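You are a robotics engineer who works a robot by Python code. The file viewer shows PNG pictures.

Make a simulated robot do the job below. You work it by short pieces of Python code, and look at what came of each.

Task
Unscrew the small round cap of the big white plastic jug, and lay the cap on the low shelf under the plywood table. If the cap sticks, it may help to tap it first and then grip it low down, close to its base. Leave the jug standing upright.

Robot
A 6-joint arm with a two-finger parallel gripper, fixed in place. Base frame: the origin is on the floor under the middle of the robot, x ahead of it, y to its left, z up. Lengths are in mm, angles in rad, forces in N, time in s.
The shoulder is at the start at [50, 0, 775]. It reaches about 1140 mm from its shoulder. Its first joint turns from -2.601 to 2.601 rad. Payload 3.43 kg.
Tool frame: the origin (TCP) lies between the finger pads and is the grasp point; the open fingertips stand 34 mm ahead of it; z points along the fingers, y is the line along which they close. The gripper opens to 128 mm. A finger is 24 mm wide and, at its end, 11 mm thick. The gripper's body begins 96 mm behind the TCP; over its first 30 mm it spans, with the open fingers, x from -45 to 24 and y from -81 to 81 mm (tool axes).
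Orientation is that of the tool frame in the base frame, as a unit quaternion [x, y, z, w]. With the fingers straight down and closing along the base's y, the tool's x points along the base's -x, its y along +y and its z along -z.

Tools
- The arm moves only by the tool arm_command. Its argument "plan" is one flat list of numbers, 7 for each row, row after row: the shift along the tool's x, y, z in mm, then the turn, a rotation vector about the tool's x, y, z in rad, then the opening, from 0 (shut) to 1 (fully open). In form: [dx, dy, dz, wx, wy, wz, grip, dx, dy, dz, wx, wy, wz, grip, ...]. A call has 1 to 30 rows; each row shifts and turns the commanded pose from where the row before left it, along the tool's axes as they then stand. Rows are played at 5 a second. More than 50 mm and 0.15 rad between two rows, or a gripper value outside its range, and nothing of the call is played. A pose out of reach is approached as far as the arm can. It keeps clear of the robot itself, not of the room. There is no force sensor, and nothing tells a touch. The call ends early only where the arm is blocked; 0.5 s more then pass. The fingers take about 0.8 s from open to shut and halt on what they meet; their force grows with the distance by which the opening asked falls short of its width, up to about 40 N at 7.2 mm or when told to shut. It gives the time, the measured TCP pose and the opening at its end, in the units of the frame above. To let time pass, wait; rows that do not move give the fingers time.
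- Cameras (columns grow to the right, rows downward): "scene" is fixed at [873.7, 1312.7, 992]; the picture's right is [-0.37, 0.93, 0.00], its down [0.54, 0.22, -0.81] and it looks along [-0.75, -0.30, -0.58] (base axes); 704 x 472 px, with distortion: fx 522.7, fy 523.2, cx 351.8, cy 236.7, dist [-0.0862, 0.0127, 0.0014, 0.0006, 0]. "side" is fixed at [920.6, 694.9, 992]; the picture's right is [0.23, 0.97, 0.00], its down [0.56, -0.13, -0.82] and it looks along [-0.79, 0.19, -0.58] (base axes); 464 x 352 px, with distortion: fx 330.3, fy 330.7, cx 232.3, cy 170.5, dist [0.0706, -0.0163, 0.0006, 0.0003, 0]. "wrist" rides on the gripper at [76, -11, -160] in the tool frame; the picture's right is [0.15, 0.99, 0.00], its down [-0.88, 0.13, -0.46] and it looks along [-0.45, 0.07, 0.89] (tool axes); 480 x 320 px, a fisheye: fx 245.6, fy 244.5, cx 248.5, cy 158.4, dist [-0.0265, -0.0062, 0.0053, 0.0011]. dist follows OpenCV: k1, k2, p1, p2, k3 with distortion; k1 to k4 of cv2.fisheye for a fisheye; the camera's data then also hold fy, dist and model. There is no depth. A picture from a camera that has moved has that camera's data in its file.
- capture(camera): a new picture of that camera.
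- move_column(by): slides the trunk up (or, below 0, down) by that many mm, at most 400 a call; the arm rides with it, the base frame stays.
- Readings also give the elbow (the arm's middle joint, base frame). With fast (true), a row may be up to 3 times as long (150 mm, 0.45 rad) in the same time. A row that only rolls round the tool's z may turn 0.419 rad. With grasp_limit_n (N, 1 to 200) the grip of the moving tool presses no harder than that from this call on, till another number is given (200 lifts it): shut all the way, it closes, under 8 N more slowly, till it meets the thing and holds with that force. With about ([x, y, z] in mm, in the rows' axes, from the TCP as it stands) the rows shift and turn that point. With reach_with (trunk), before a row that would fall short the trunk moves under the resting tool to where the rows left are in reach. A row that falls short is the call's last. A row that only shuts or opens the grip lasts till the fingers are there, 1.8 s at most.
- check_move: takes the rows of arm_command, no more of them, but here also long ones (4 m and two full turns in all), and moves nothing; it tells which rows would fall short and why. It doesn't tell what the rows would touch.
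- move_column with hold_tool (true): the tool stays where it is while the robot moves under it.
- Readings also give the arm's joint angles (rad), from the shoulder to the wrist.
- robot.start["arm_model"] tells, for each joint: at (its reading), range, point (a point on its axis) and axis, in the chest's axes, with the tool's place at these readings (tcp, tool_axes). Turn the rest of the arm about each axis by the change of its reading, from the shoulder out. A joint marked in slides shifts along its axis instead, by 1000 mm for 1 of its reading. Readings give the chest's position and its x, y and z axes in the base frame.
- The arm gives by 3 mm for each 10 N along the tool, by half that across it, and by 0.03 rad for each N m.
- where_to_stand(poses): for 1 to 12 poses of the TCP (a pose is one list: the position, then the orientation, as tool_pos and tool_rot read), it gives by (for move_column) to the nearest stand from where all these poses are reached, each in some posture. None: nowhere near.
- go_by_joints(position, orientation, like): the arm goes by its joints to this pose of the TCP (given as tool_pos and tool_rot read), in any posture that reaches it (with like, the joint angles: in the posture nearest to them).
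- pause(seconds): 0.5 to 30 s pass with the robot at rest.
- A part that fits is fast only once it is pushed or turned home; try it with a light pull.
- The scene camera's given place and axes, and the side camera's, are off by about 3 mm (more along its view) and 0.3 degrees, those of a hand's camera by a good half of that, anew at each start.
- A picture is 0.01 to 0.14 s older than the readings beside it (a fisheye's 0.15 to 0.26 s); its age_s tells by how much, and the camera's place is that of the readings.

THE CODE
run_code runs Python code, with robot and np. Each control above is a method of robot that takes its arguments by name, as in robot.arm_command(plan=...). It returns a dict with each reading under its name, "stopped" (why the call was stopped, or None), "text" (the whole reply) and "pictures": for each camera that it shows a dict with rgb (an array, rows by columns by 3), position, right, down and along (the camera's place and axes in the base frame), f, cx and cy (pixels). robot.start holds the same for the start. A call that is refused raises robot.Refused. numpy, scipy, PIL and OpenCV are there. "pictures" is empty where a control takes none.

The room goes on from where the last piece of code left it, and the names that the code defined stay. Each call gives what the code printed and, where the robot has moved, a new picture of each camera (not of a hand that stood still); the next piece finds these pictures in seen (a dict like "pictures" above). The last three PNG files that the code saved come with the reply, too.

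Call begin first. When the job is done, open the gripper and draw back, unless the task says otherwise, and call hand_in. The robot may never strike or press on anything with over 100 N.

Request:
begin()

```text
The code runs in /workdir/runs/start0.
t: 0.0
tool_pos: [60.6, 590.8, 601.5]
tool_rot: [0.0, 1.0, 0.0, 0.0]
finger_gap: 128.0
joint angles: [-1.553, 1.695, 0.0, 0.075, 0.0, -1.695, 1.553]
elbow: [57.9, 490.9, 835.3]
trunk travel left (down, up): [-250.0, 460.0]
chest position: [0.5, -0.1, 773.2]
chest axes: [[1.0, -0.0002, 0.0002], [0.0002, 1.0, -0.0001], [-0.0002, 0.0001, 1.0]]
at 0 s; pictures: scene, wrist, side
```

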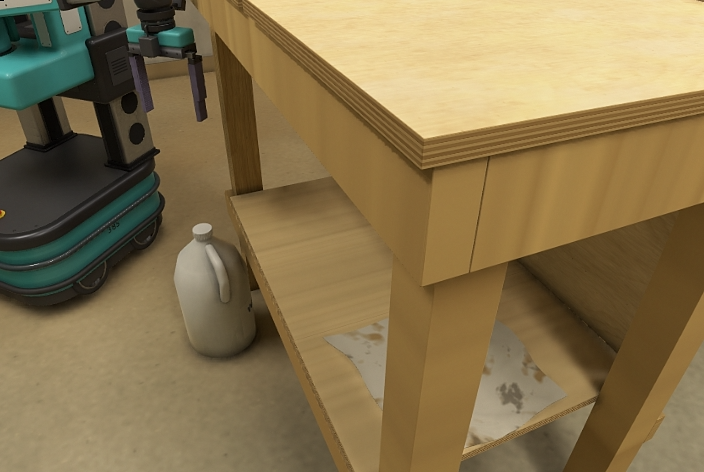

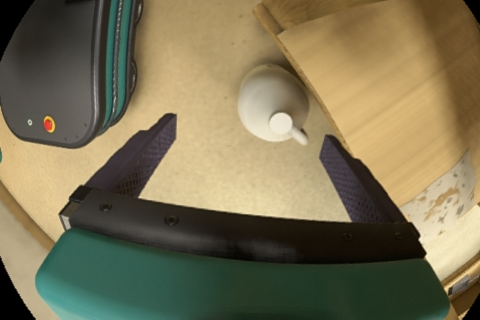

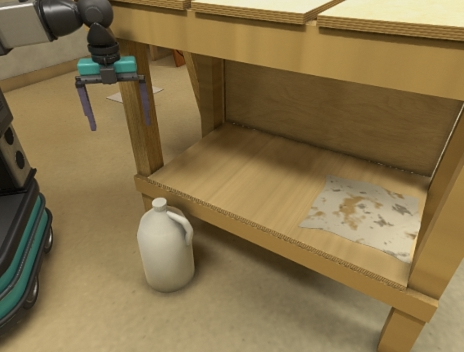

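```python
import cv2, json
from PIL import Image
s=robot.start
for k,v in s.items():
    if k!='pictures': print(k, v)
for c,p in s['pictures'].items():
    print(c,{k:(v if k!='rgb' else v.shape) for k,v in p.items()})
def sv(p,name,scale=2,box=None):
    im=Image.fromarray(p['rgb'])
    if box: im=im.crop(box)
    im=im.resize((int(im.width*scale),int(im.height*scale)),Image.LANCZOS)
    im.save(name)
sv(s['pictures']['scene'],'a.png',5,(140,180,320,380))
sv(s['pictures']['side'],'b.png',3)
sv(s['pictures']['wrist'],'c.png',3)
```

```text
stopped None
text t: 0.0
tool_pos: [60.6, 590.8, 601.5]
tool_rot: [0.0, 1.0, 0.0, 0.0]
finger_gap: 128.0
joint angles: [-1.553, 1.695, 0.0, 0.075, 0.0, -1.695, 1.553]
elbow: [57.9, 490.9, 835.3]
trunk travel left (down, up): [-250.0, 460.0]
chest position: [0.5, -0.1, 773.2]
chest axes: [[1.0, -0.0002, 0.0002], [0.0002, 1.0, -0.0001], [-0.0002, 0.0001, 1.0]]
t 0.0
tool_pos [60.6, 590.8, 601.5]
tool_rot [0.0, 1.0, 0.0, 0.0]
finger_gap 128.0
joint angles [-1.553, 1.695, 0.0, 0.075, 0.0, -1.695, 1.553]
elbow [57.9, 490.9, 835.3]
trunk travel left (down, up) [-250.0, 460.0]
chest position [0.5, -0.1, 773.2]
chest axes [[1.0, -0.0002, 0.0002], [0.0002, 1.0, -0.0001], [-0.0002, 0.0001, 1.0]]
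arm_model {'at': [-1.55247, 1.69402, 0.0, 0.07505, 0.0, -1.69402, 1.55264], 'range': [[-2.56563, 2.56563], [0.66323, 2.40855], [0.0, 0.0], [0.0, 0.38397], [-2.86234, 2.86234], [-2.00713, 2.00713], [-3.00197, 3.00197]], 'point': [[50.1, 0.0, -129.9], [50.2, 0.0, 0.1], [57.4, 396.8, 49.4], [59.1, 491.2, 61.1], [59.1, 491.2, 61.1], [61.0, 590.4, 73.4], [60.9, 590.4, 8.4]], 'axis': [[-0.0002, 0.0001, -1.0], [0.9998, -0.0182, -0.0002], [0.0, 0.0, 0.0], [0.0181, 0.9922, 0.1231], [0.0181, 0.9922, 0.1231], [0.9998, -0.0182, -0.0002], [-0.0002, 0.0001, -1.0]], 'slides': [False, False, False, True, False, False, False], 'tcp': [60.9, 590.4, -172.6], 'tool_axes': [[-1.0, 0.0002, 0.0002], [0.0002, 1.0, 0.0001], [-0.0002, 0.0001, -1.0]]}
scene {'position': array([ 873.7, 1312.7,  992. ]), 'right': array([-0.3706,  0.9288,  0.    ]), 'down': array([ 0.5421,  0.2163, -0.812 ]), 'along': array([-0.7542, -0.3009, -0.5837]), 'f': 522.7, 'cx': 351.8, 'cy': 236.7, 'fy': 523.2, 'dist': array([-0.0862,  0.0127,  0.0014,  0.0006,  0.    ]), 'model': 'radial', 'age_s': 0.045, 'rgb': (472, 704, 3)}
wrist {'position': array([-15.8, 580.2, 761.1]), 'right': array([-1.450e-01,  9.894e-01, -4.000e-04]), 'down': array([0.8803, 0.1292, 0.4564]), 'along': array([ 0.4516,  0.0658, -0.8897]), 'f': 245.6, 'cx': 248.5, 'cy': 158.4, 'fy': 244.5, 'dist': array([-0.0265, -0.0062,  0.0053,  0.0011]), 'model': 'fisheye', 'age_s': 0.206, 'rgb': (320, 480, 3)}
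side {'position': array([920.6, 694.9, 992. ]), 'right': array([0.2338, 0.9723, 0.    ]), 'down': array([ 0.5606, -0.1348, -0.817 ]), 'along': array([-0.7944,  0.191 , -0.5766]), 'f': 330.3, 'cx': 232.3, 'cy': 170.5, 'fy': 330.7, 'dist': array([ 0.0706, -0.0163,  0.0006,  0.0003,  0.    ]), 'model': 'radial', 'age_s': 0.045, 'rgb': (352, 464, 3)}
at 0 s; pictures: a.png, b.png, c.png
```

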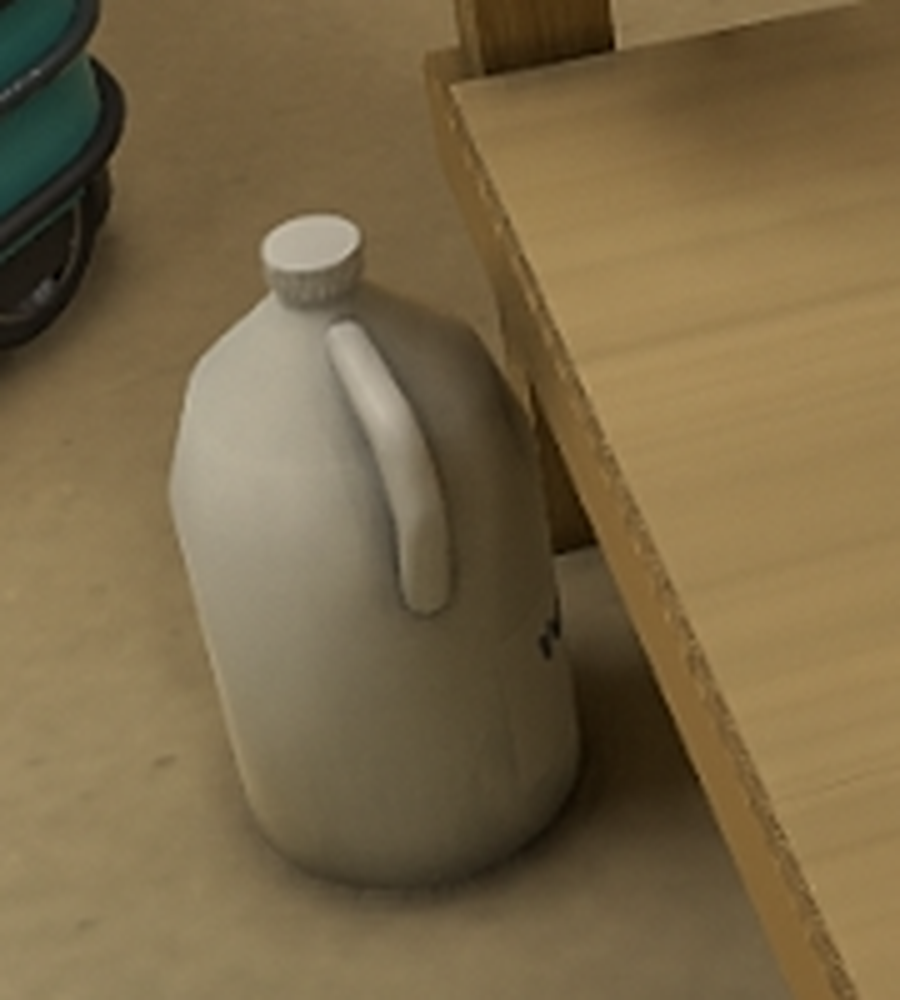

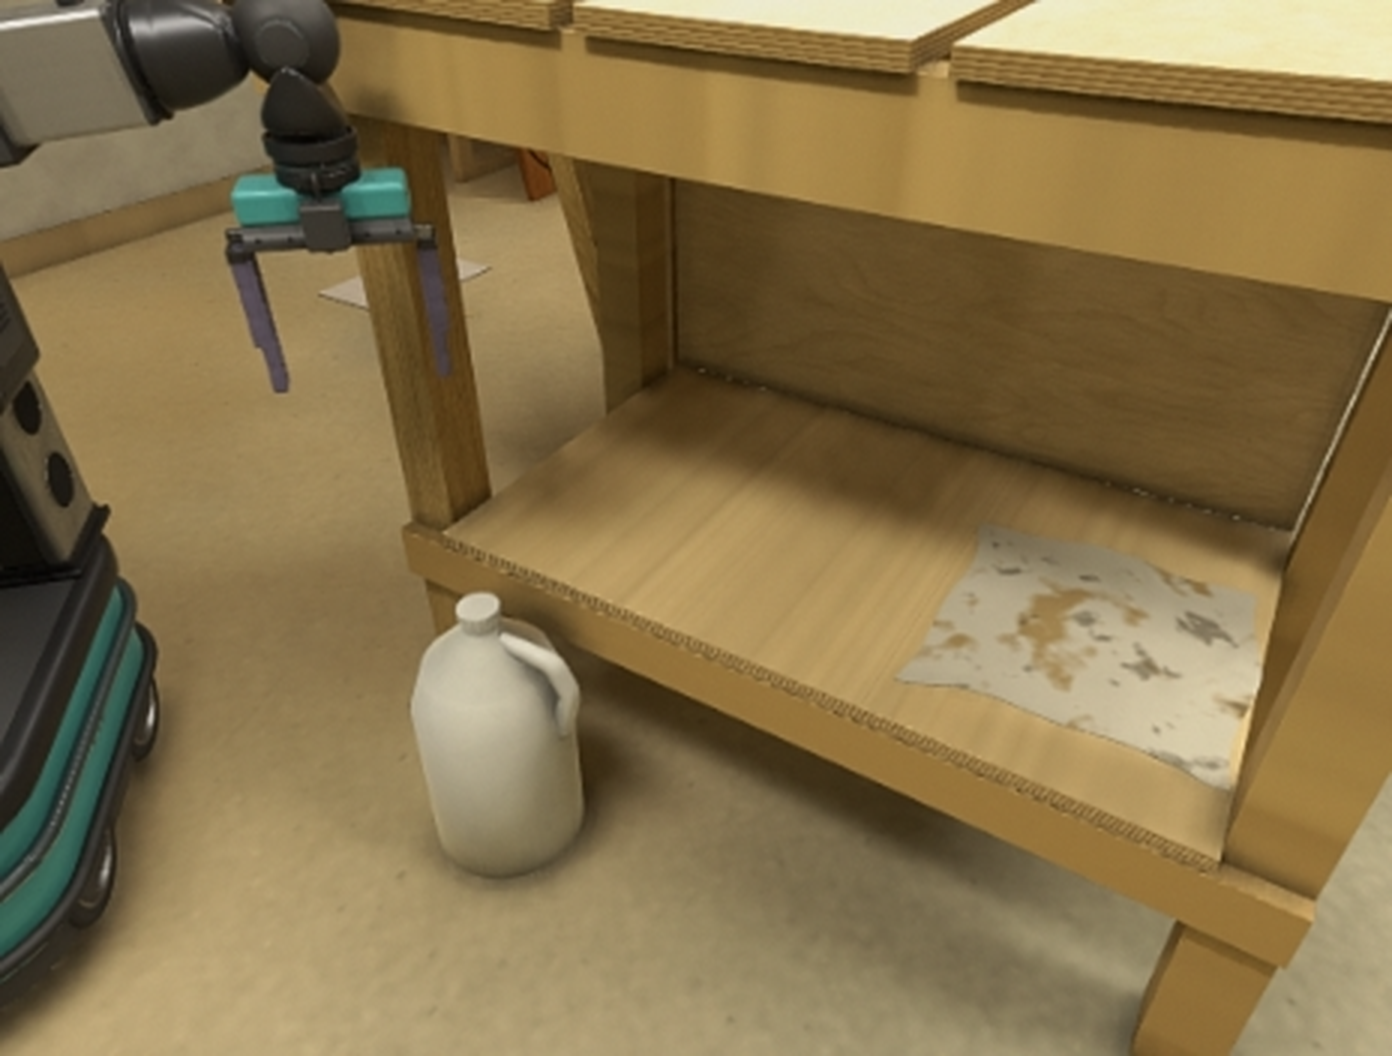

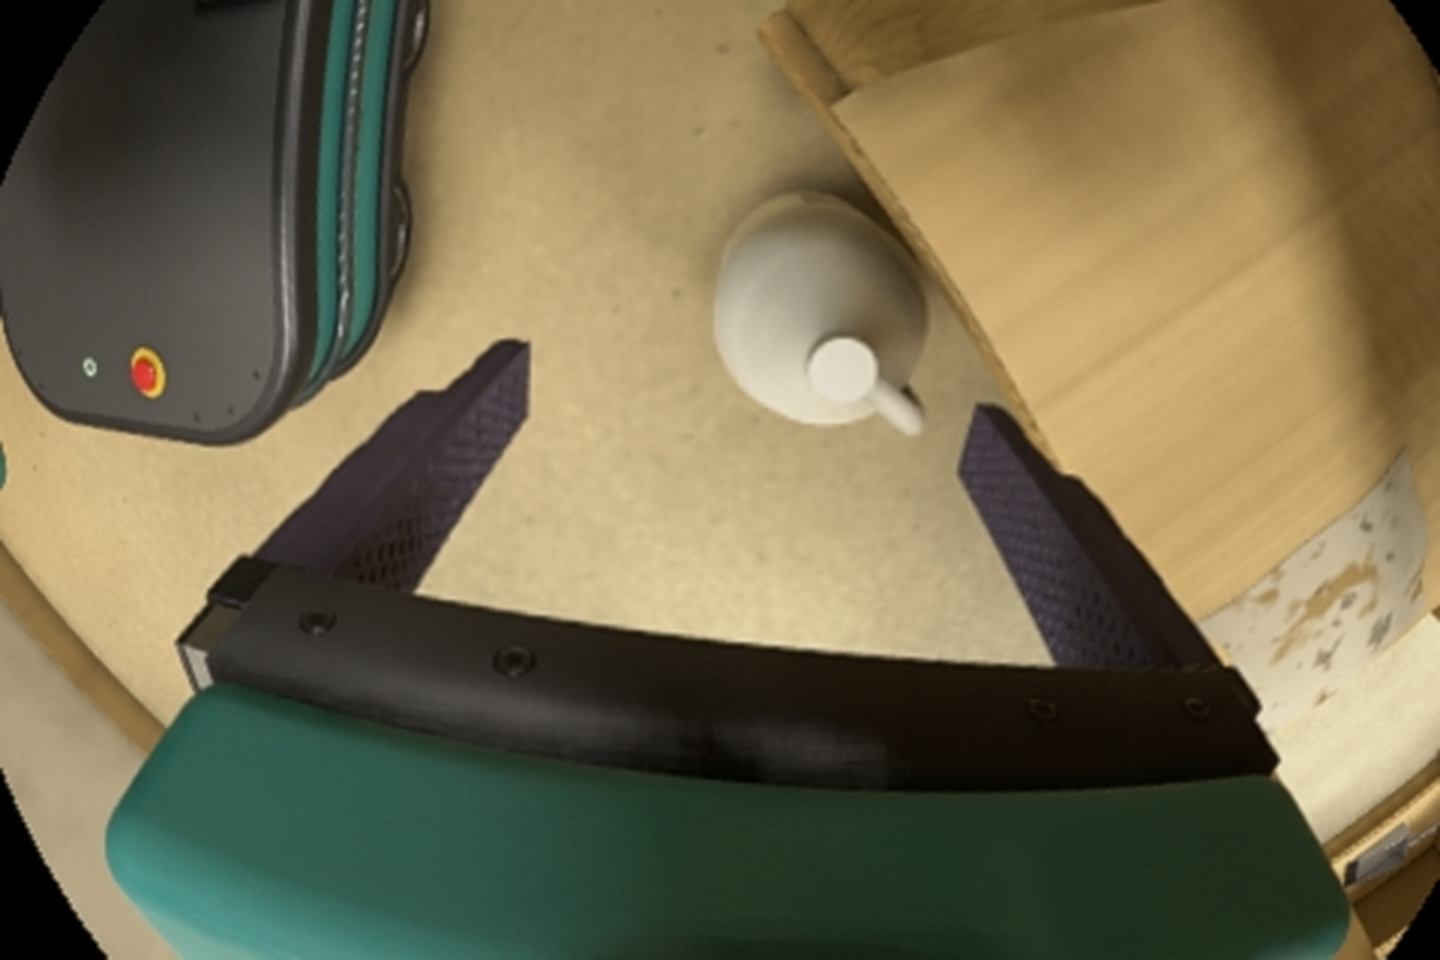

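```python
from scipy.spatial.transform import Rotation as Rot
np.set_printoptions(precision=2,suppress=True,linewidth=150)
def Kd(p): return np.array([[p['f'],0,p['cx']],[0,p['fy'],p['cy']],[0,0,1]]),np.array(p['dist'],float)
def Rc(p):
    M=np.array([p['right'],p['down'],p['along']],float).T
    u,_,vt=np.linalg.svd(M); return u@vt
def ray(p,uv):
    K,d=Kd(p); q=np.array([[uv]],float)
    if p['model']=='fisheye': n=cv2.fisheye.undistortPoints(q,K,d)[0,0]
    else: n=cv2.undistortPoints(q,K,d)[0,0]
    v=Rc(p)@np.array([n[0],n[1],1]); return np.array(p['position'],float),v/np.linalg.norm(v)
def proj(p,X):
    K,d=Kd(p); X=np.atleast_2d(np.array(X,float)); Xc=(X-p['position'])@Rc(p)
    if p['model']=='fisheye': r=cv2.fisheye.projectPoints(Xc[None],np.zeros(3),np.zeros(3),K,d)[0]
    else: r=cv2.projectPoints(Xc,np.zeros(3),np.zeros(3),K,d)[0]
    return r.reshape(-1,2)
def tri(obs):
    A=np.zeros((3,3));b=np.zeros(3);rs=[]
    for p,uv in obs:
        o,v=ray(p,uv);M=np.eye(3)-np.outer(v,v);A+=M;b+=M@o;rs.append((o,M))
    X=np.linalg.solve(A,b); return X,np.array([np.linalg.norm(M@(X-o)) for o,M in rs])
def onz(p,uv,z):
    o,v=ray(p,uv); return o+v*(z-o[2])/v[2]
def px(u,v,sc,box=(0,0)): return (box[0]+u/sc-0.5,box[1]+v/sc-0.5)
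P0=s['pictures'];SC,SD,W0=P0['scene'],P0['side'],P0['wrist']
print('cap',tri([(SC,px(312,243,5,(140,180))),(SD,px(478,607,3)),(W0,px(843,369,3))]))
print('shelf corner',tri([(SC,px(452,85,5,(140,180))),(SD,px(443,533,3)),(W0,px(831,105,3))]))
print('paper corner',tri([(SC,(324,336.5)),(SD,px(898,680,3))]))
print('paper corner2',tri([(W0,px(1408,447,3)),(SD,px(982,526,3))]))
for n,uv in dict(fr=(1222,866),bl=(678,365),br=(1290,532),fl=(443,533)).items():
    print(n,[onz(SD,px(*uv,3),z) for z in (200,220,240)])
print('jug bottom',onz(SD,px(505,878,3),0),onz(SC,px(410,885,5,(140,180)),0))
sv(SC,'a.png',2)
```

```text
cap (array([120.  , 657.12, 335.33]), array([3.08, 2.36, 2.62]))
shelf corner (array([-38.75, 624.87, 320.02]), array([2.16, 2.26, 1.35]))
paper corner (array([ 307.62, 1034.67,  325.84]), array([1.91, 1.91]))
paper corner2 (array([  86.46, 1235.17,  314.65]), array([2.4, 2.4]))
fr [array([ 478.89, 1289.1 ,  200.  ]), array([ 490.04, 1274.1 ,  220.  ]), array([ 501.2 , 1259.09,  240.  ])]
bl [array([-616.34, 1027.63,  200.  ]), array([-577.53, 1019.23,  220.  ]), array([-538.72, 1010.82,  240.  ])]
br [array([  53.93, 1706.88,  200.  ]), array([  75.82, 1681.33,  220.  ]), array([  97.7 , 1655.77,  240.  ])]
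fl [array([-205.58,  613.16,  200.  ]), array([-177.14,  615.22,  220.  ]), array([-148.7 ,  617.29,  240.  ])]
jug bottom [198.73 643.12   0.  ] [184.75 689.19   0.  ]
at 0 s; pictures: a.png
```

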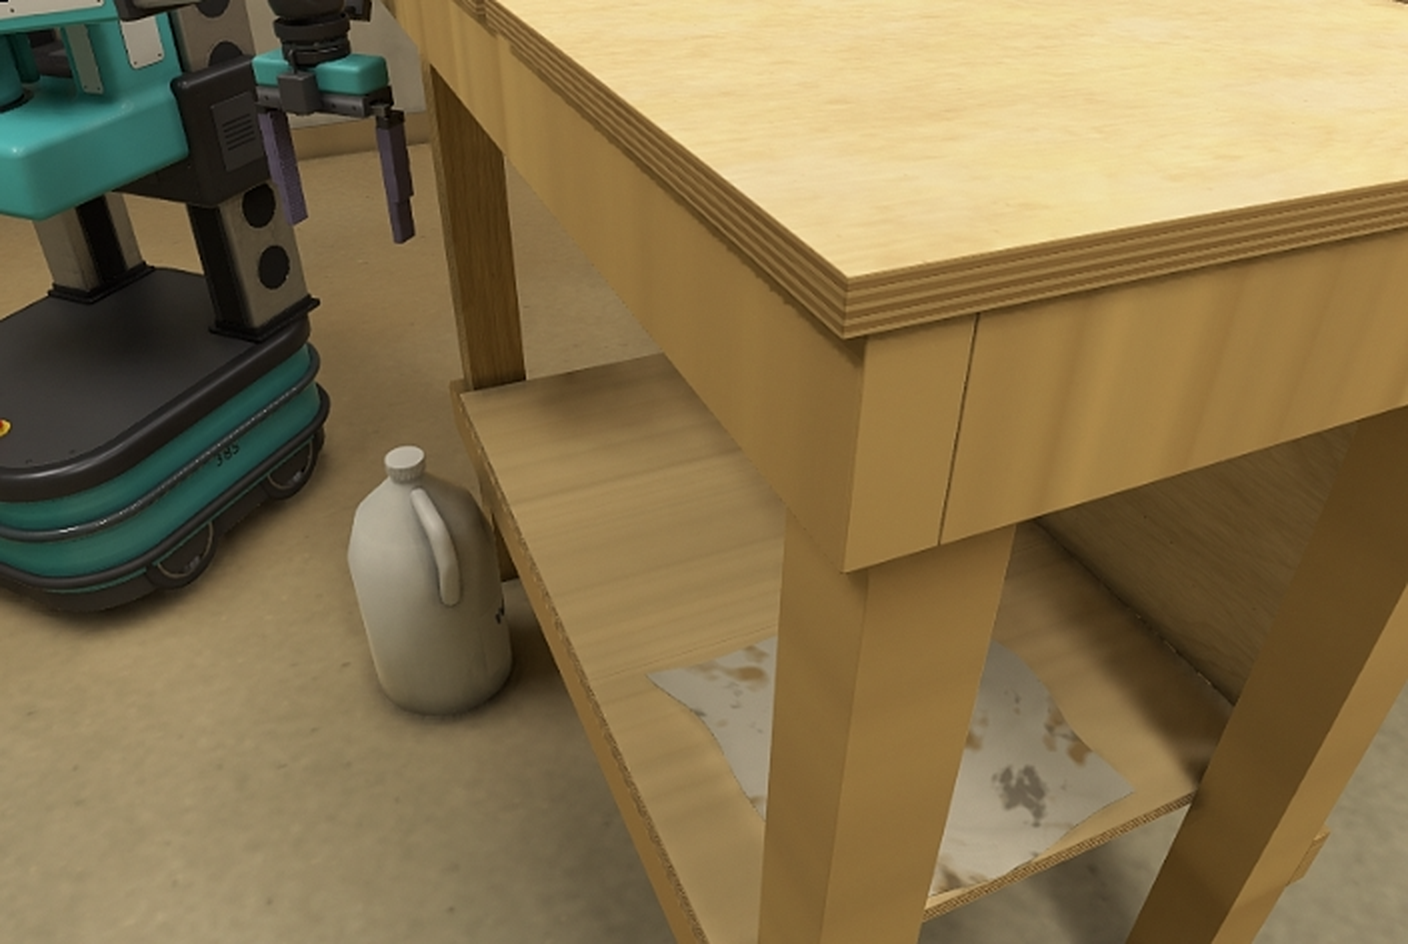

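```python
for n,uv in dict(fr=(1222,866),bl=(678,365),br=(1290,532),fl=(443,533),rail_l=(402,527),rail_r=(1313,903)).items():
    print(n,onz(SD,px(*uv,3),320))
A=onz(SD,px(443,533,3),320);B=onz(SD,px(1222,866,3),320)
e=(B-A)/np.linalg.norm(B-A); nrm=np.array([-e[1],e[0],0]); print(e,nrm,np.degrees(np.arctan2(e[1],e[0])))
def onplane(p,uv,X0,n):
    o,v=ray(p,uv); return o+v*((X0-o)@n)/(v@n)
def tf(X): return np.array([(X-A)@e,(X-A)@nrm,X[2]])
print('cap',tf(np.array([120,657,335.])))
for off in (0,-20,-35):
    print(off)
    for n,uv in dict(apron_bot1=(560,152),apron_bot2=(1380,298),apron_bot0=(370,118),top1=(915,72),top2=(912,42)).items():
        print('  ',n,tf(onplane(SD,px(*uv,3),A+nrm*off,nrm)))
    for n,uv in dict(apron_bot1=(845,571),apron_bot2=(430,62),top1=(846,336),top2=(848,277)).items():
        print('  sc',n,tf(onplane(SC,px(*uv,2),A+nrm*off,nrm)))
print(tf(onz(SD,px(402,527,3),320)),tf(onz(SD,px(1313,903,3),320)))
```

```text
fr [ 545.82 1199.07  320.  ]
bl [-383.47  977.21  320.  ]
br [ 185.25 1553.55  320.  ]
fl [-34.94 625.55 320.  ]
rail_l [-57.75 580.61 320.  ]
rail_r [ 586.94 1242.91  320.  ]
[0.71 0.7  0.  ] [-0.7   0.71  0.  ] 44.64103465255169
cap [132.35 -86.49 335.  ]
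0
   apron_bot1 [215.3    0.   772.03]
   apron_bot2 [767.46   0.   772.98]
   apron_bot0 [  7.91   0.   768.54]
   top1 [496.5   -0.   858.81]
   top2 [492.3   -0.   874.71]
  sc apron_bot1 [898.68   0.   756.77]
  sc apron_bot2 [130.05  -0.   752.21]
  sc top1 [885.93  -0.   840.9 ]
  sc top2 [884.23  -0.   859.76]
-20
   apron_bot1 [231.81 -20.   779.1 ]
   apron_bot2 [766.21 -20.   780.02]
   apron_bot0 [ 31.08 -20.   775.72]
   top1 [503.96 -20.   863.09]
   top2 [499.89 -20.   878.48]
  sc apron_bot1 [929.53 -20.   788.23]
  sc apron_bot2 [263.7  -20.   784.28]
  sc top1 [918.48 -20.   861.11]
  sc top2 [917.01 -20.   877.45]
-35
   apron_bot1 [244.18 -35.   784.4 ]
   apron_bot2 [765.27 -35.   785.3 ]
   apron_bot0 [ 48.46 -35.   781.11]
   top1 [509.56 -35.   866.3 ]
   top2 [505.59 -35.   881.31]
  sc apron_bot1 [952.67 -35.   811.83]
  sc apron_bot2 [363.94 -35.   808.33]
  sc top1 [942.9  -35.   876.26]
  sc top2 [941.6  -35.   890.71]
[-47.81 -15.95 320.  ] [876.29   2.3  320.  ]
at 0 s; pictures: none, as the robot has not moved
```

```python
last=dict(s)
cmdP=np.array(s['tool_pos'],float); cmdR=Rot.from_quat(s['tool_rot']); G=1.0
R0=Rot.from_quat([0,1,0,0])
def Ryaw(deg): return Rot.from_euler('z',deg,degrees=True)*R0
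def rows_to(P0_,R0_,P,R,g,step=25,ast=0.12,n=None):
    P=np.array(P,float); dv=(R0_.inv()*R).as_rotvec()
    if n is None: n=int(max(1,np.ceil(np.linalg.norm(P-P0_)/step),np.ceil(np.linalg.norm(dv)/ast)))
    rows=[];Rk=R0_
    for i in range(n):
        rows.append(list(Rk.inv().apply((P-P0_)/n))+list(dv/n)+[g]); Rk=Rk*Rot.from_rotvec(dv/n)
    return rows
def yaw_of(q):
    r=Rot.from_quat(q)*R0.inv(); return r.as_euler('ZYX',degrees=True)
def show(r):
    print('t',r['t'],'pos',r['tool_pos'],'ypr',yaw_of(r['tool_rot']),'gap',r['finger_gap'],'J',r['joint angles'],'trunk',r.get('trunk travel left (down, up)'),'stopped',r['stopped'])
def go(P=None,R=None,g=None,step=25,ast=0.12,n=None,extra=0,**kw):
    global cmdP,cmdR,G,last
    if P is None:P=cmdP
    if R is None:R=cmdR
    if g is not None:G=g
    rows=rows_to(cmdP,cmdR,P,R,G,step,ast,n)+[[0]*6+[G]]*extra
    for i in range(0,len(rows),30):
        r=robot.arm_command(plan=[float(x) for row in rows[i:i+30] for x in row],**kw)
        last=r
        if r['stopped']:
            print('STOPPED',r['text']); cmdP=np.array(r['tool_pos'],float);cmdR=Rot.from_quat(r['tool_rot']); return r
    cmdP=np.array(P,float);cmdR=R; show(r); return r
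def chk(P,R):
    rows=rows_to(cmdP,cmdR,P,R,G,50,0.15)
    print(robot.check_move(plan=[float(x) for row in rows for x in row])['text'])
print(robot.where_to_stand(poses=[[120,657,350,0,1,0,0],[120,657,450,0,1,0,0],[100,850,360,0,1,0,0]])['text'])
chk([120,657,350],R0)
r=go([100,570,600])
r=go([110,580,470])
print(r['text']); print(r['pictures'].keys())
```

```text
by: None
every row is in reach
t 0.9 pos [100.5, 569.4, 601.2] ypr [0.   0.11 0.11] gap 128.0 J [-1.482, 1.695, 0.0, 0.056, 0.002, -1.695, 1.482] trunk [-250.0, 460.0] stopped None
t 2.6 pos [110.9, 579.5, 470.5] ypr [0. 0. 0.] gap 128.0 J [-1.466, 1.471, 0.0, 0.066, 0.0, -1.471, 1.466] trunk [-250.0, 460.0] stopped None
t: 2.6
tool_pos: [110.9, 579.5, 470.5]
tool_rot: [0.0, 1.0, 0.0, 0.0]
finger_gap: 128.0
joint angles: [-1.466, 1.471, 0.0, 0.066, 0.0, -1.471, 1.466]
elbow: [101.1, 478.3, 730.6]
joints allow a turn about the tool's z of: [1.396, -4.363]
trunk travel left (down, up): [-250.0, 460.0]
chest position: [0.5, -0.1, 773.3]
chest axes: [[1.0, -0.0002, 0.0002], [0.0002, 1.0, 0.0], [-0.0002, 0.0, 1.0]]
dict_keys([])
at 3 s; pictures: scene, wrist, side
```

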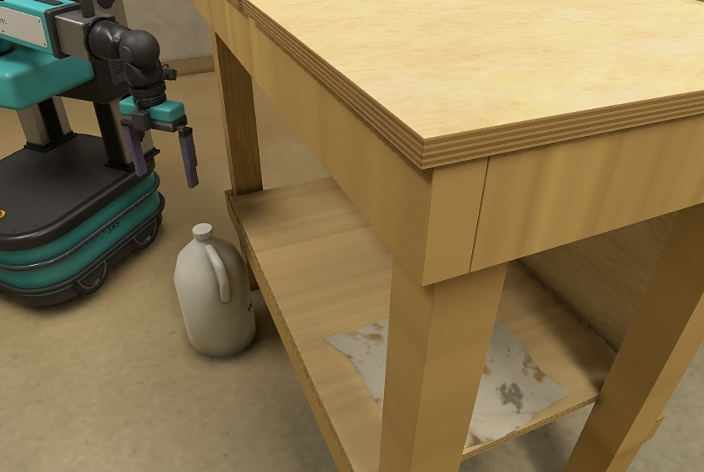

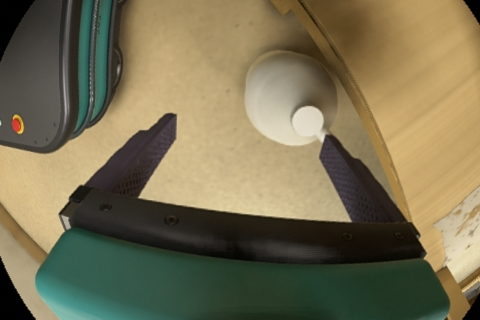

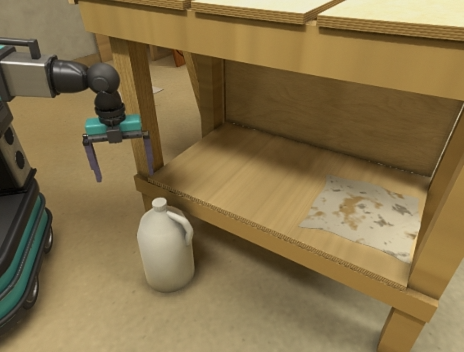

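```python
for ps in ([[120,657,350,0,1,0,0]],[[100,850,360,0,1,0,0]],[[60,820,360,0,1,0,0]]):
    print(robot.where_to_stand(poses=ps))
V=[seen['wrist']]
def cap(c='wrist'): return robot.capture(camera=c)['pictures'][c]
go([120,657,410],extra=1)
V.append(cap())
go(R=Ryaw(-70),ast=0.14,extra=1)
V.append(cap())
sv(V[1],'a.png',3);sv(V[2],'b.png',3)
```

```text
{'stopped': None, 'text': 'by: 0.0', 'by': 0.0, 'pictures': {}}
{'stopped': None, 'text': 'by: None', 'by': None, 'pictures': {}}
{'stopped': None, 'text': 'by: -100.0', 'by': -100.0, 'pictures': {}}
t 3.9 pos [120.8, 658.3, 409.3] ypr [ 0.    0.   -0.11] gap 128.0 J [-1.464, 1.393, 0.0, 0.152, 0.0, -1.395, 1.464] trunk [-250.0, 460.0] stopped None
t 6.1 pos [120.3, 658.3, 409.6] ypr [-70.21  -0.23  -0.12] gap 128.0 J [-1.464, 1.393, 0.0, 0.152, 0.002, -1.396, 2.688] trunk [-250.0, 460.0] stopped None
at 6 s; pictures: scene, wrist, side, a.png, b.png
```

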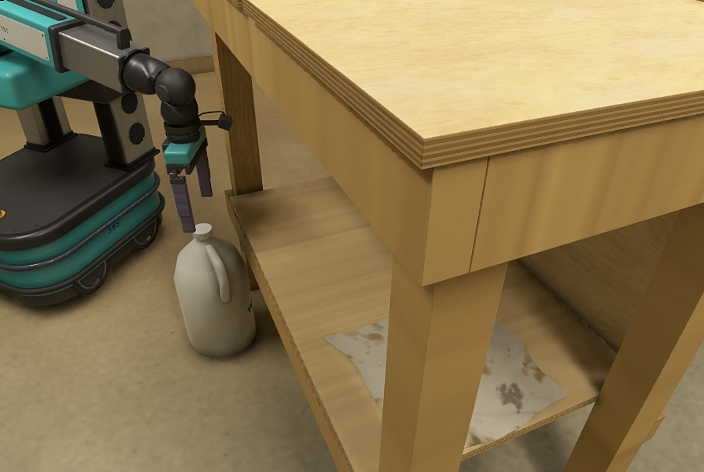

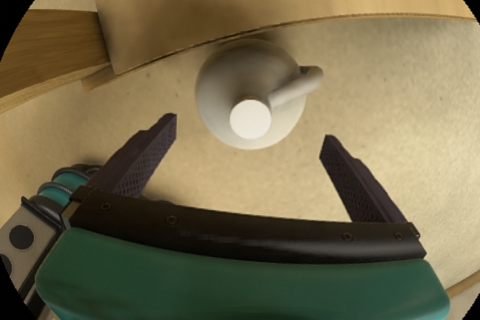

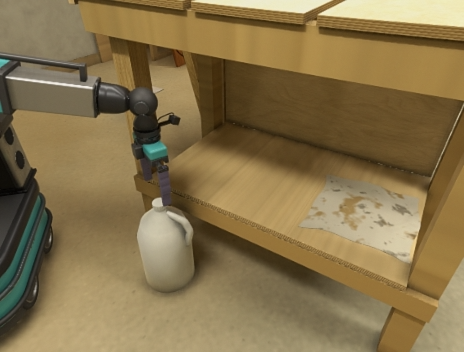

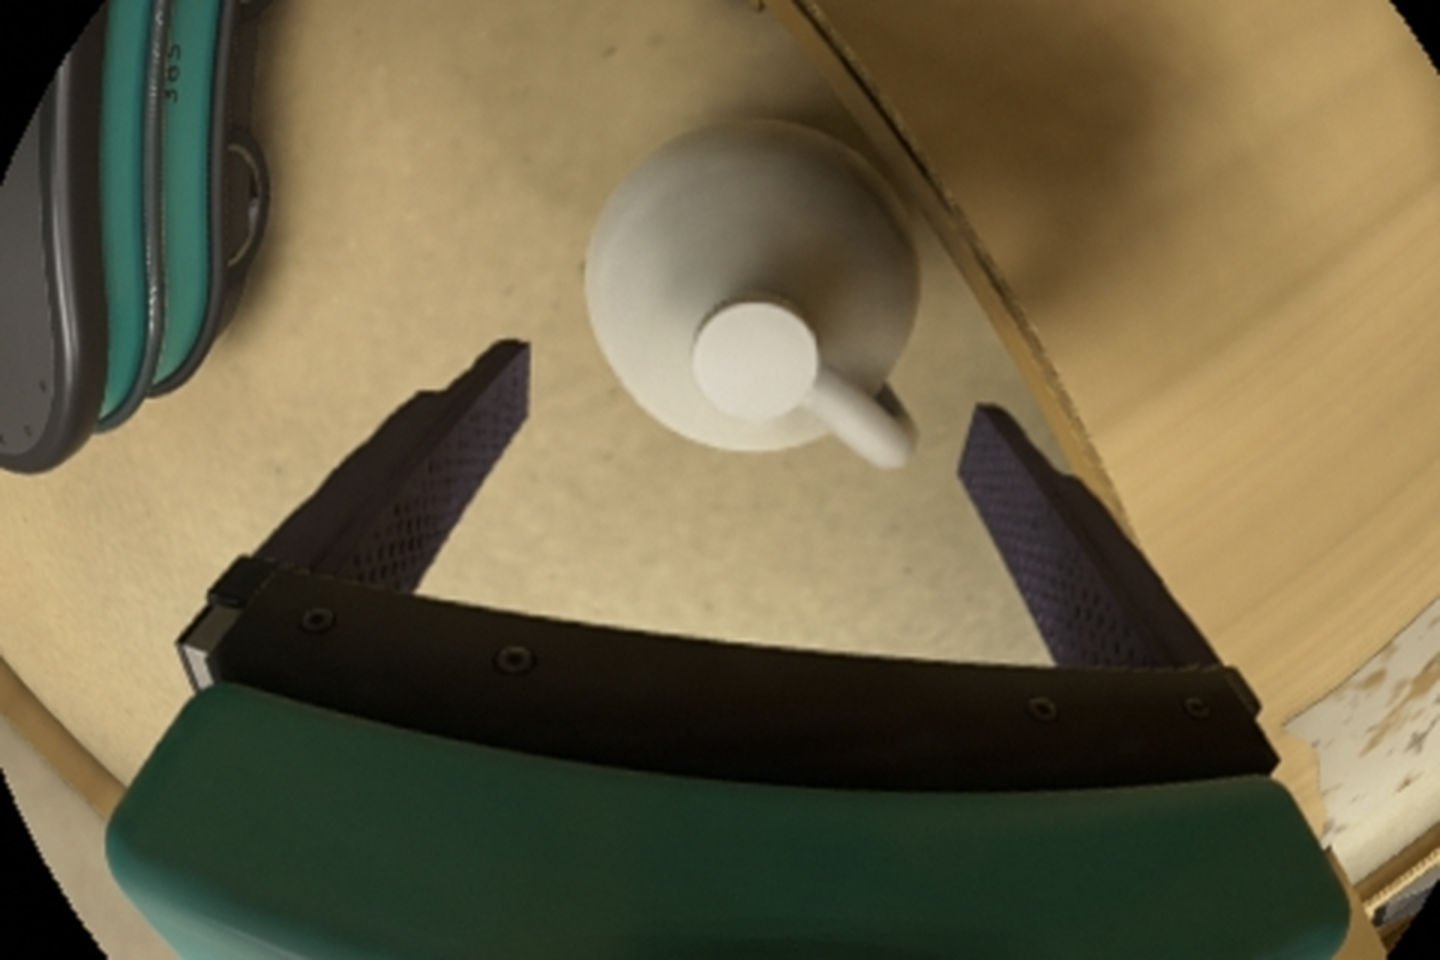

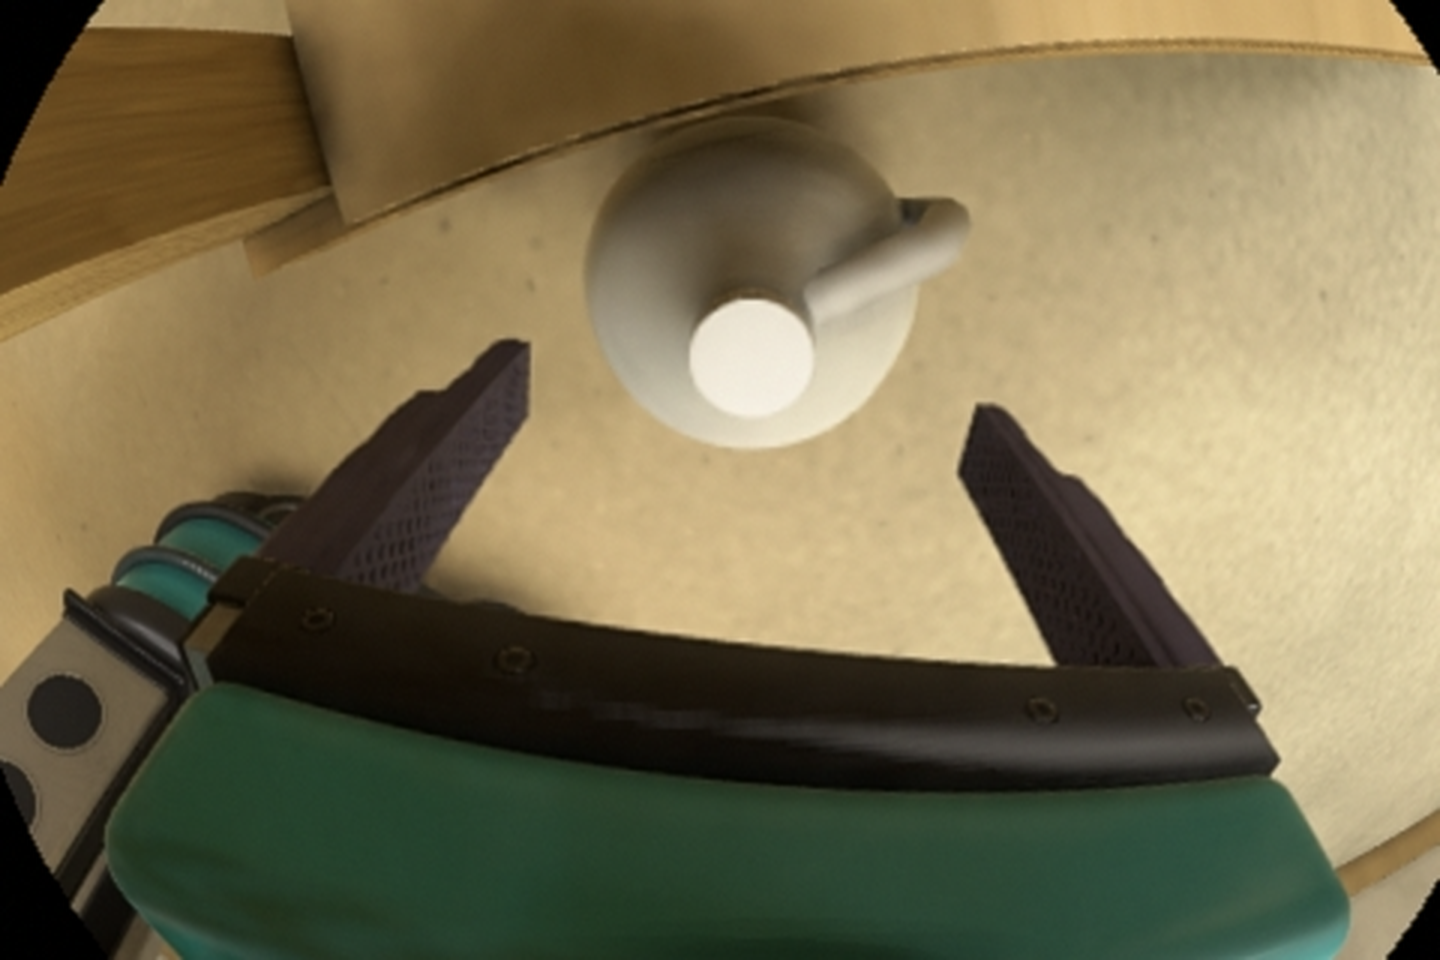

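```python
for y in (0,70,140,210):
    go(R=Ryaw(y),ast=0.14,extra=1)
    if y: V.append(cap())
def crop(p,box,sc): 
    im=Image.fromarray(p['rgb']).crop(box); return im.resize((im.width*sc,im.height*sc),Image.BICUBIC)
def grid(ims,name,cols):
    w,h=ims[0].size; rows=(len(ims)+cols-1)//cols
    o=Image.new('RGB',(w*cols,h*rows))
    for i,im in enumerate(ims): o.paste(im,((i%cols)*w,(i//cols)*h))
    o.save(name)
grid([crop(p,(180,30,340,170),3) for p in V[1:]],'a.png',3)
```

```text
t 8.2 pos [119.6, 656.9, 410.2] ypr [-0.11 -0.34  0.  ] gap 128.0 J [-1.466, 1.393, 0.0, 0.15, -0.005, -1.393, 1.47] trunk [-250.0, 460.0] stopped None
t 10.3 pos [119.4, 658.0, 411.2] ypr [70.21  0.    0.  ] gap 128.0 J [-1.464, 1.393, 0.0, 0.152, 0.0, -1.395, 0.239] trunk [-250.0, 460.0] stopped None
t 12.4 pos [119.7, 658.0, 411.4] ypr [140.38   0.19   0.18] gap 128.0 J [-1.464, 1.393, 0.0, 0.152, -0.002, -1.396, -0.986] trunk [-250.0, 460.0] stopped None
t 14.9 pos [119.4, 657.6, 411.5] ypr [-149.87   -0.17    0.19] gap 128.0 J [-1.464, 1.393, 0.0, 0.152, 0.0, -1.398, -2.201] trunk [-250.0, 460.0] stopped None
at 15 s; pictures: scene, wrist, side, a.png
```

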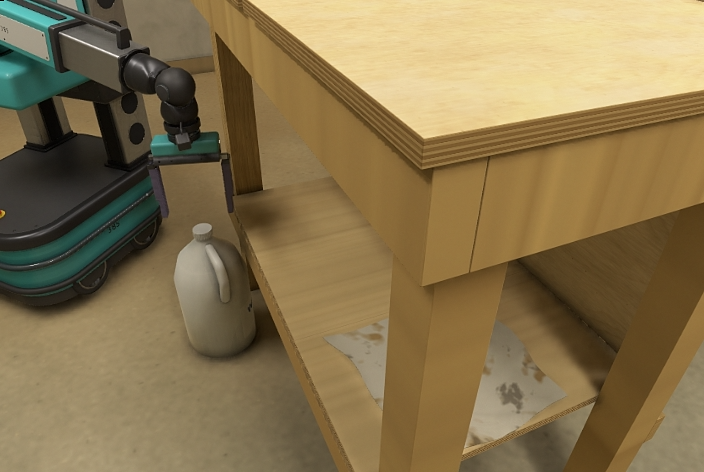

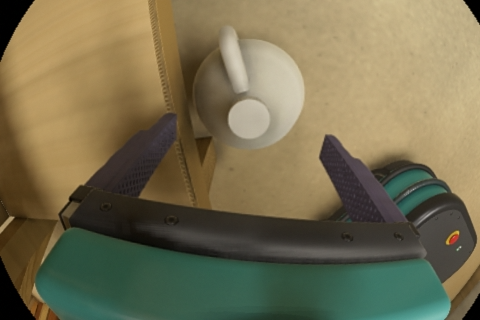

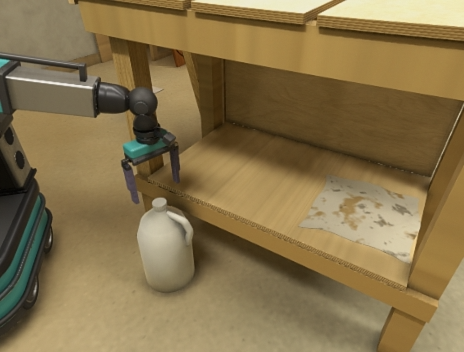

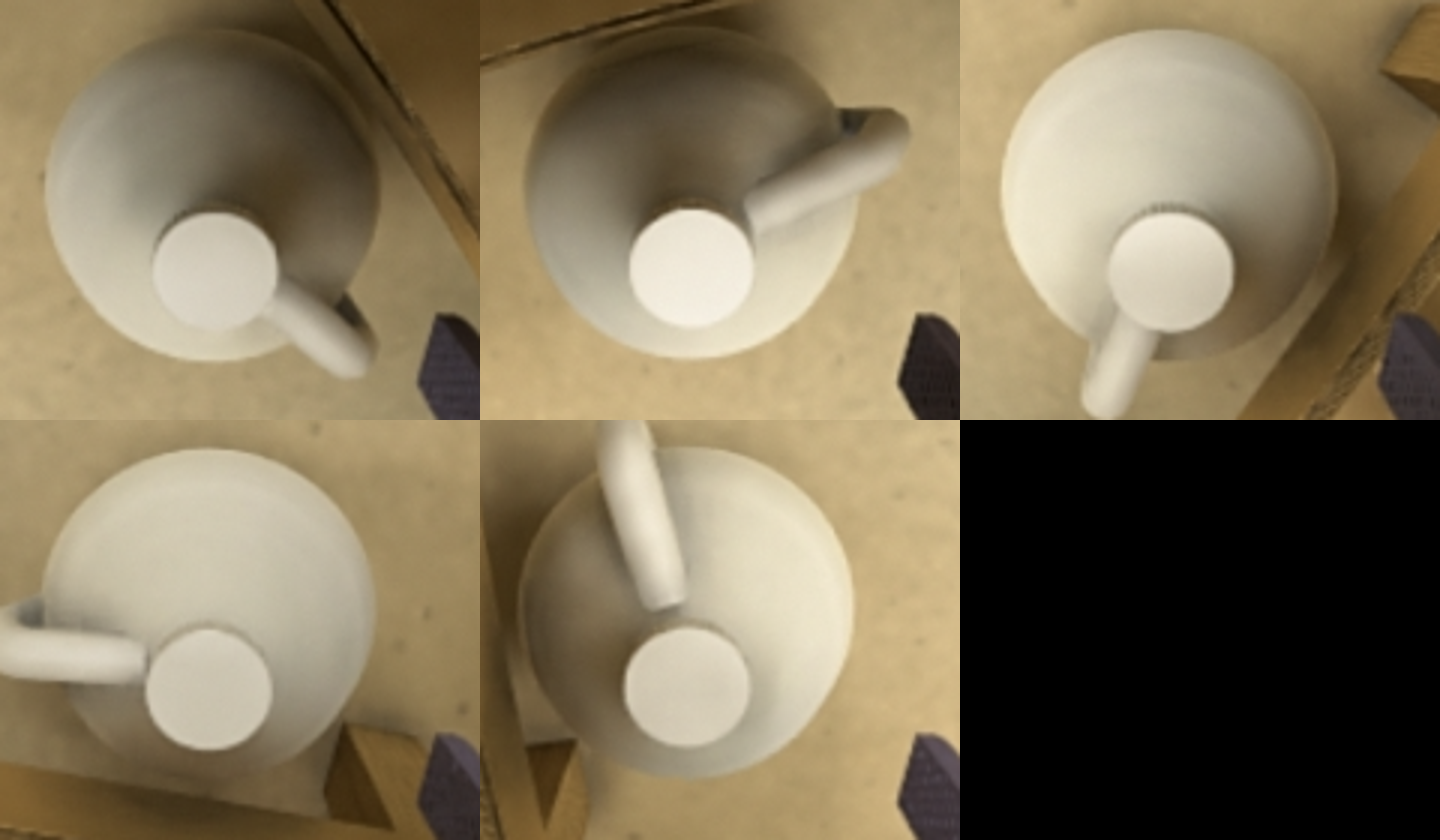

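```python
cs=[(215,271),(691.5-480,268),(1171.5-960,272),(209,689-420),(687-480,686-420)]
obs=[(p,px(*c,3,(180,30))) for p,c in zip(V[1:],cs)]
print(tri(obs))
print(tri(obs+[(V[0],(307.5,121)),(W0,px(843,369,3))]))
for p,uv in obs: print(onz(p,uv,335),p['position'])
print('dia',np.linalg.norm(onz(V[2],px(629-480,268,3,(180,30)),335)-onz(V[2],px(754-480,268,3,(180,30)),335)))
# overlay circles in fixed cams
def circ(c,r,n=60): 
    t=np.linspace(0,2*np.pi,n); return np.c_[c[0]+r*np.cos(t),c[1]+r*np.sin(t),np.full(n,c[2])]
def ov(p,box,sc,curves,col=(255,0,0)):
    im=np.array(crop(p,box,sc))
    for C in curves:
        q=(proj(p,C)+0.5-np.array(box[:2]))*sc
        for a in q: cv2.circle(im,(int(a[0]),int(a[1])),1,col,-1)
    return Image.fromarray(im)
C=tri(obs)[0]
a=cap('scene');b=cap('side')
grid([crop(a,(175,210,235,270),12),crop(b,(135,190,195,250),12)],'a.png',2)
grid([ov(a,(175,210,235,270),12,[circ(C,21),circ(C-[0,0,17],21)]),ov(b,(135,190,195,250),12,[circ(C,21),circ(C-[0,0,17],21)])],'b.png',2)
```

```text
(array([120.38, 658.54, 332.63]), array([0.5 , 2.09, 1.77, 1.78, 0.57]))
(array([120.25, 658.59, 332.03]), array([0.67, 2.18, 1.66, 1.74, 0.72, 0.97, 1.46]))
[119.81 658.88 335.  ] [ 44.1 645.4 569.8]
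[121.73 660.41 335.  ] [ 84.9 726.7 568.9]
[118.58 658.39 335.  ] [105.  583.1 569.7]
[120.6  656.43 335.  ] [186.1 618.2 570.9]
[121.23 658.51 335.  ] [180.  705.7 569.1]
dia 41.663581757001424
at 15 s; pictures: a.png, b.png
```

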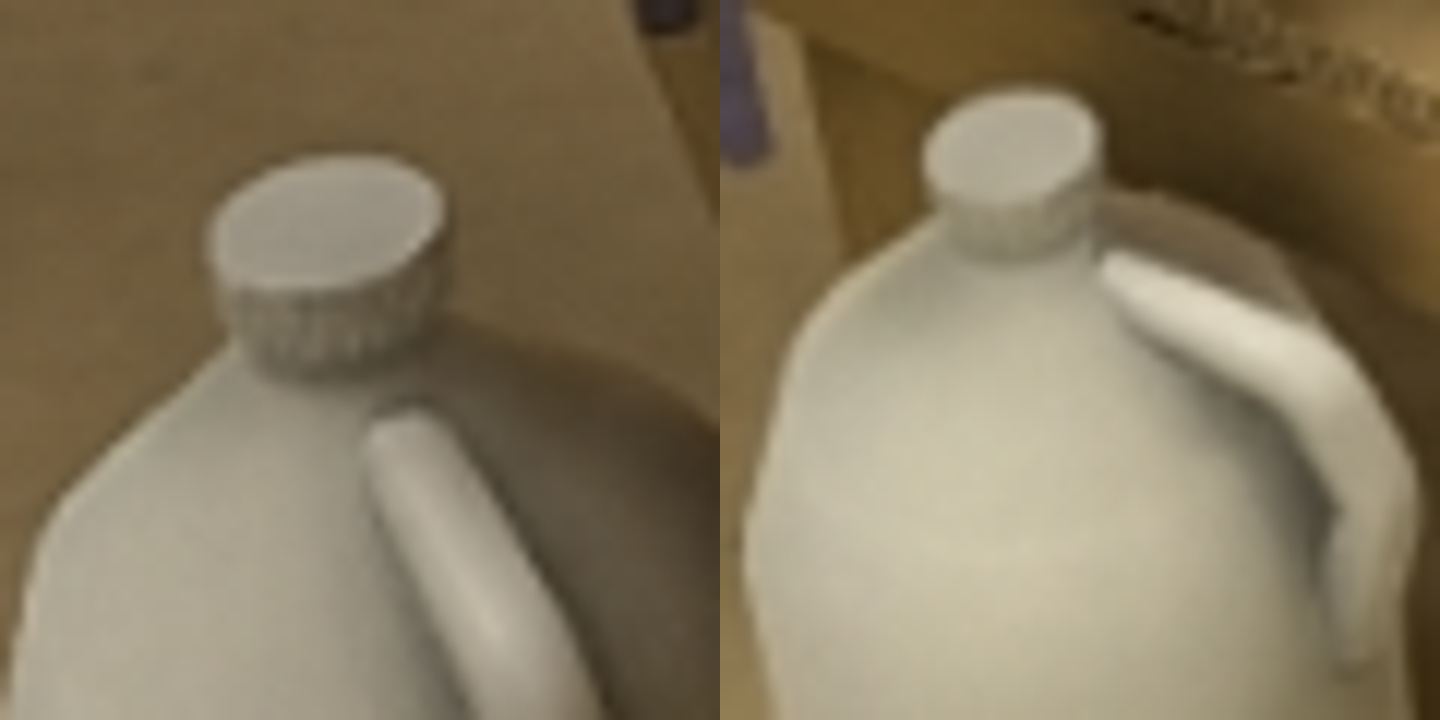

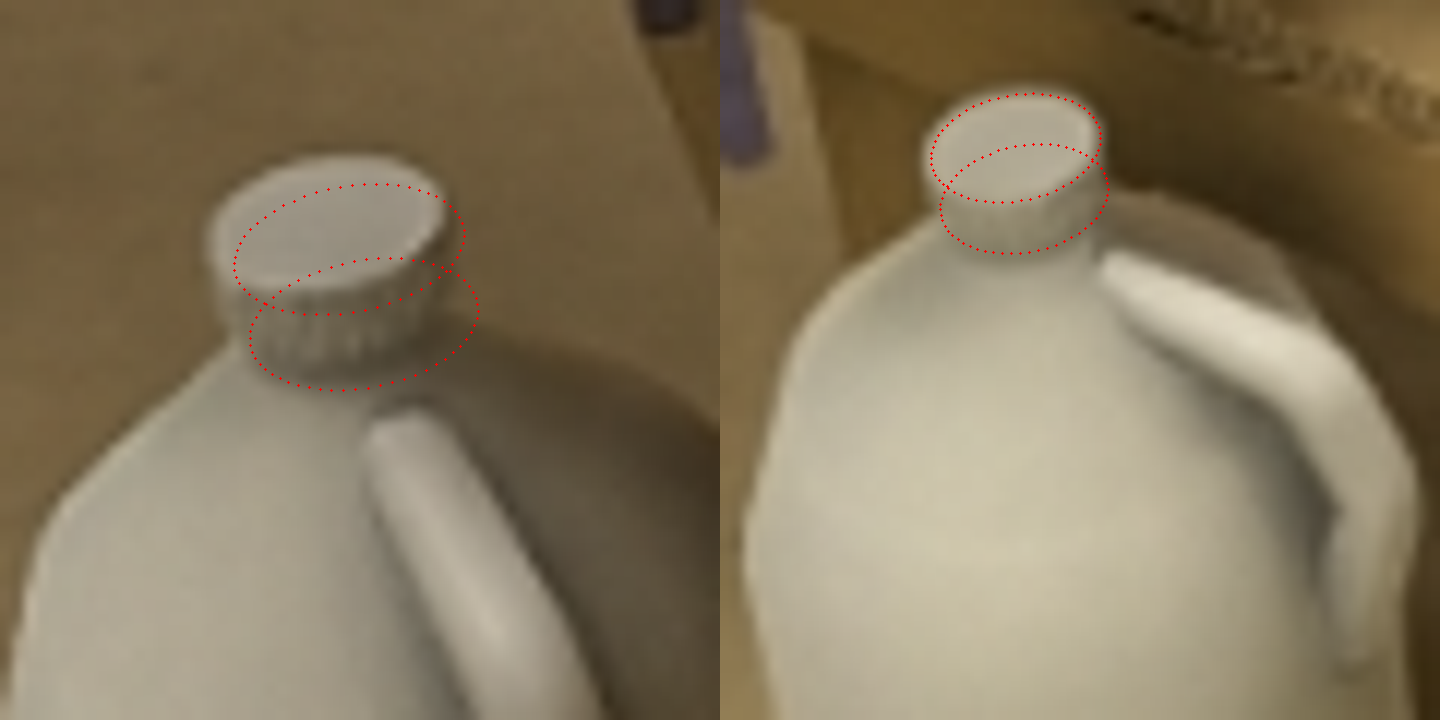

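```python
CX,CY=120.3,658.5
go([CX,CY,385],Ryaw(205),g=62/128,step=12,extra=3)
go([CX,CY,360],step=8,extra=1)
a=cap('scene');b=cap('side');w=cap()
def tips(r,gap=None):
    R=Rot.from_quat(r['tool_rot']);P=np.array(r['tool_pos']);g=r['finger_gap']/2;o=[]
    for sg in (-1,1):
        c=np.array([[-12,g,34],[12,g,34],[12,g+11,34],[-12,g+11,34],[-12,g,34]])*[1,sg,1]
        o.append(P+R.apply(np.vstack([np.linspace(c[i],c[i+1],8) for i in range(4)])))
    return o
bs=(170,195,240,265);bd=(125,170,195,240)
grid([crop(a,bs,10),crop(b,bd,10)],'a.png',2)
grid([ov(a,bs,10,tips(last)+[circ(C,21)]),ov(b,bd,10,tips(last)+[circ(C,21)])],'b.png',2)
ov(w,(160,60,340,200),6,tips(last)+[circ(C,21)]).save('c.png')
```

```text
t 16.1 pos [120.8, 658.4, 384.8] ypr [-154.93   -0.16    0.2 ] gap 61.5 J [-1.463, 1.358, 0.0, 0.159, 0.002, -1.361, -2.115] trunk [-250.0, 460.0] stopped None
t 17.2 pos [119.0, 659.1, 360.1] ypr [-154.93   -0.16    0.2 ] gap 61.5 J [-1.464, 1.323, 0.0, 0.164, 0.003, -1.326, -2.115] trunk [-250.0, 460.0] stopped None
at 17 s; pictures: scene, wrist, side, a.png, b.png, c.png
```

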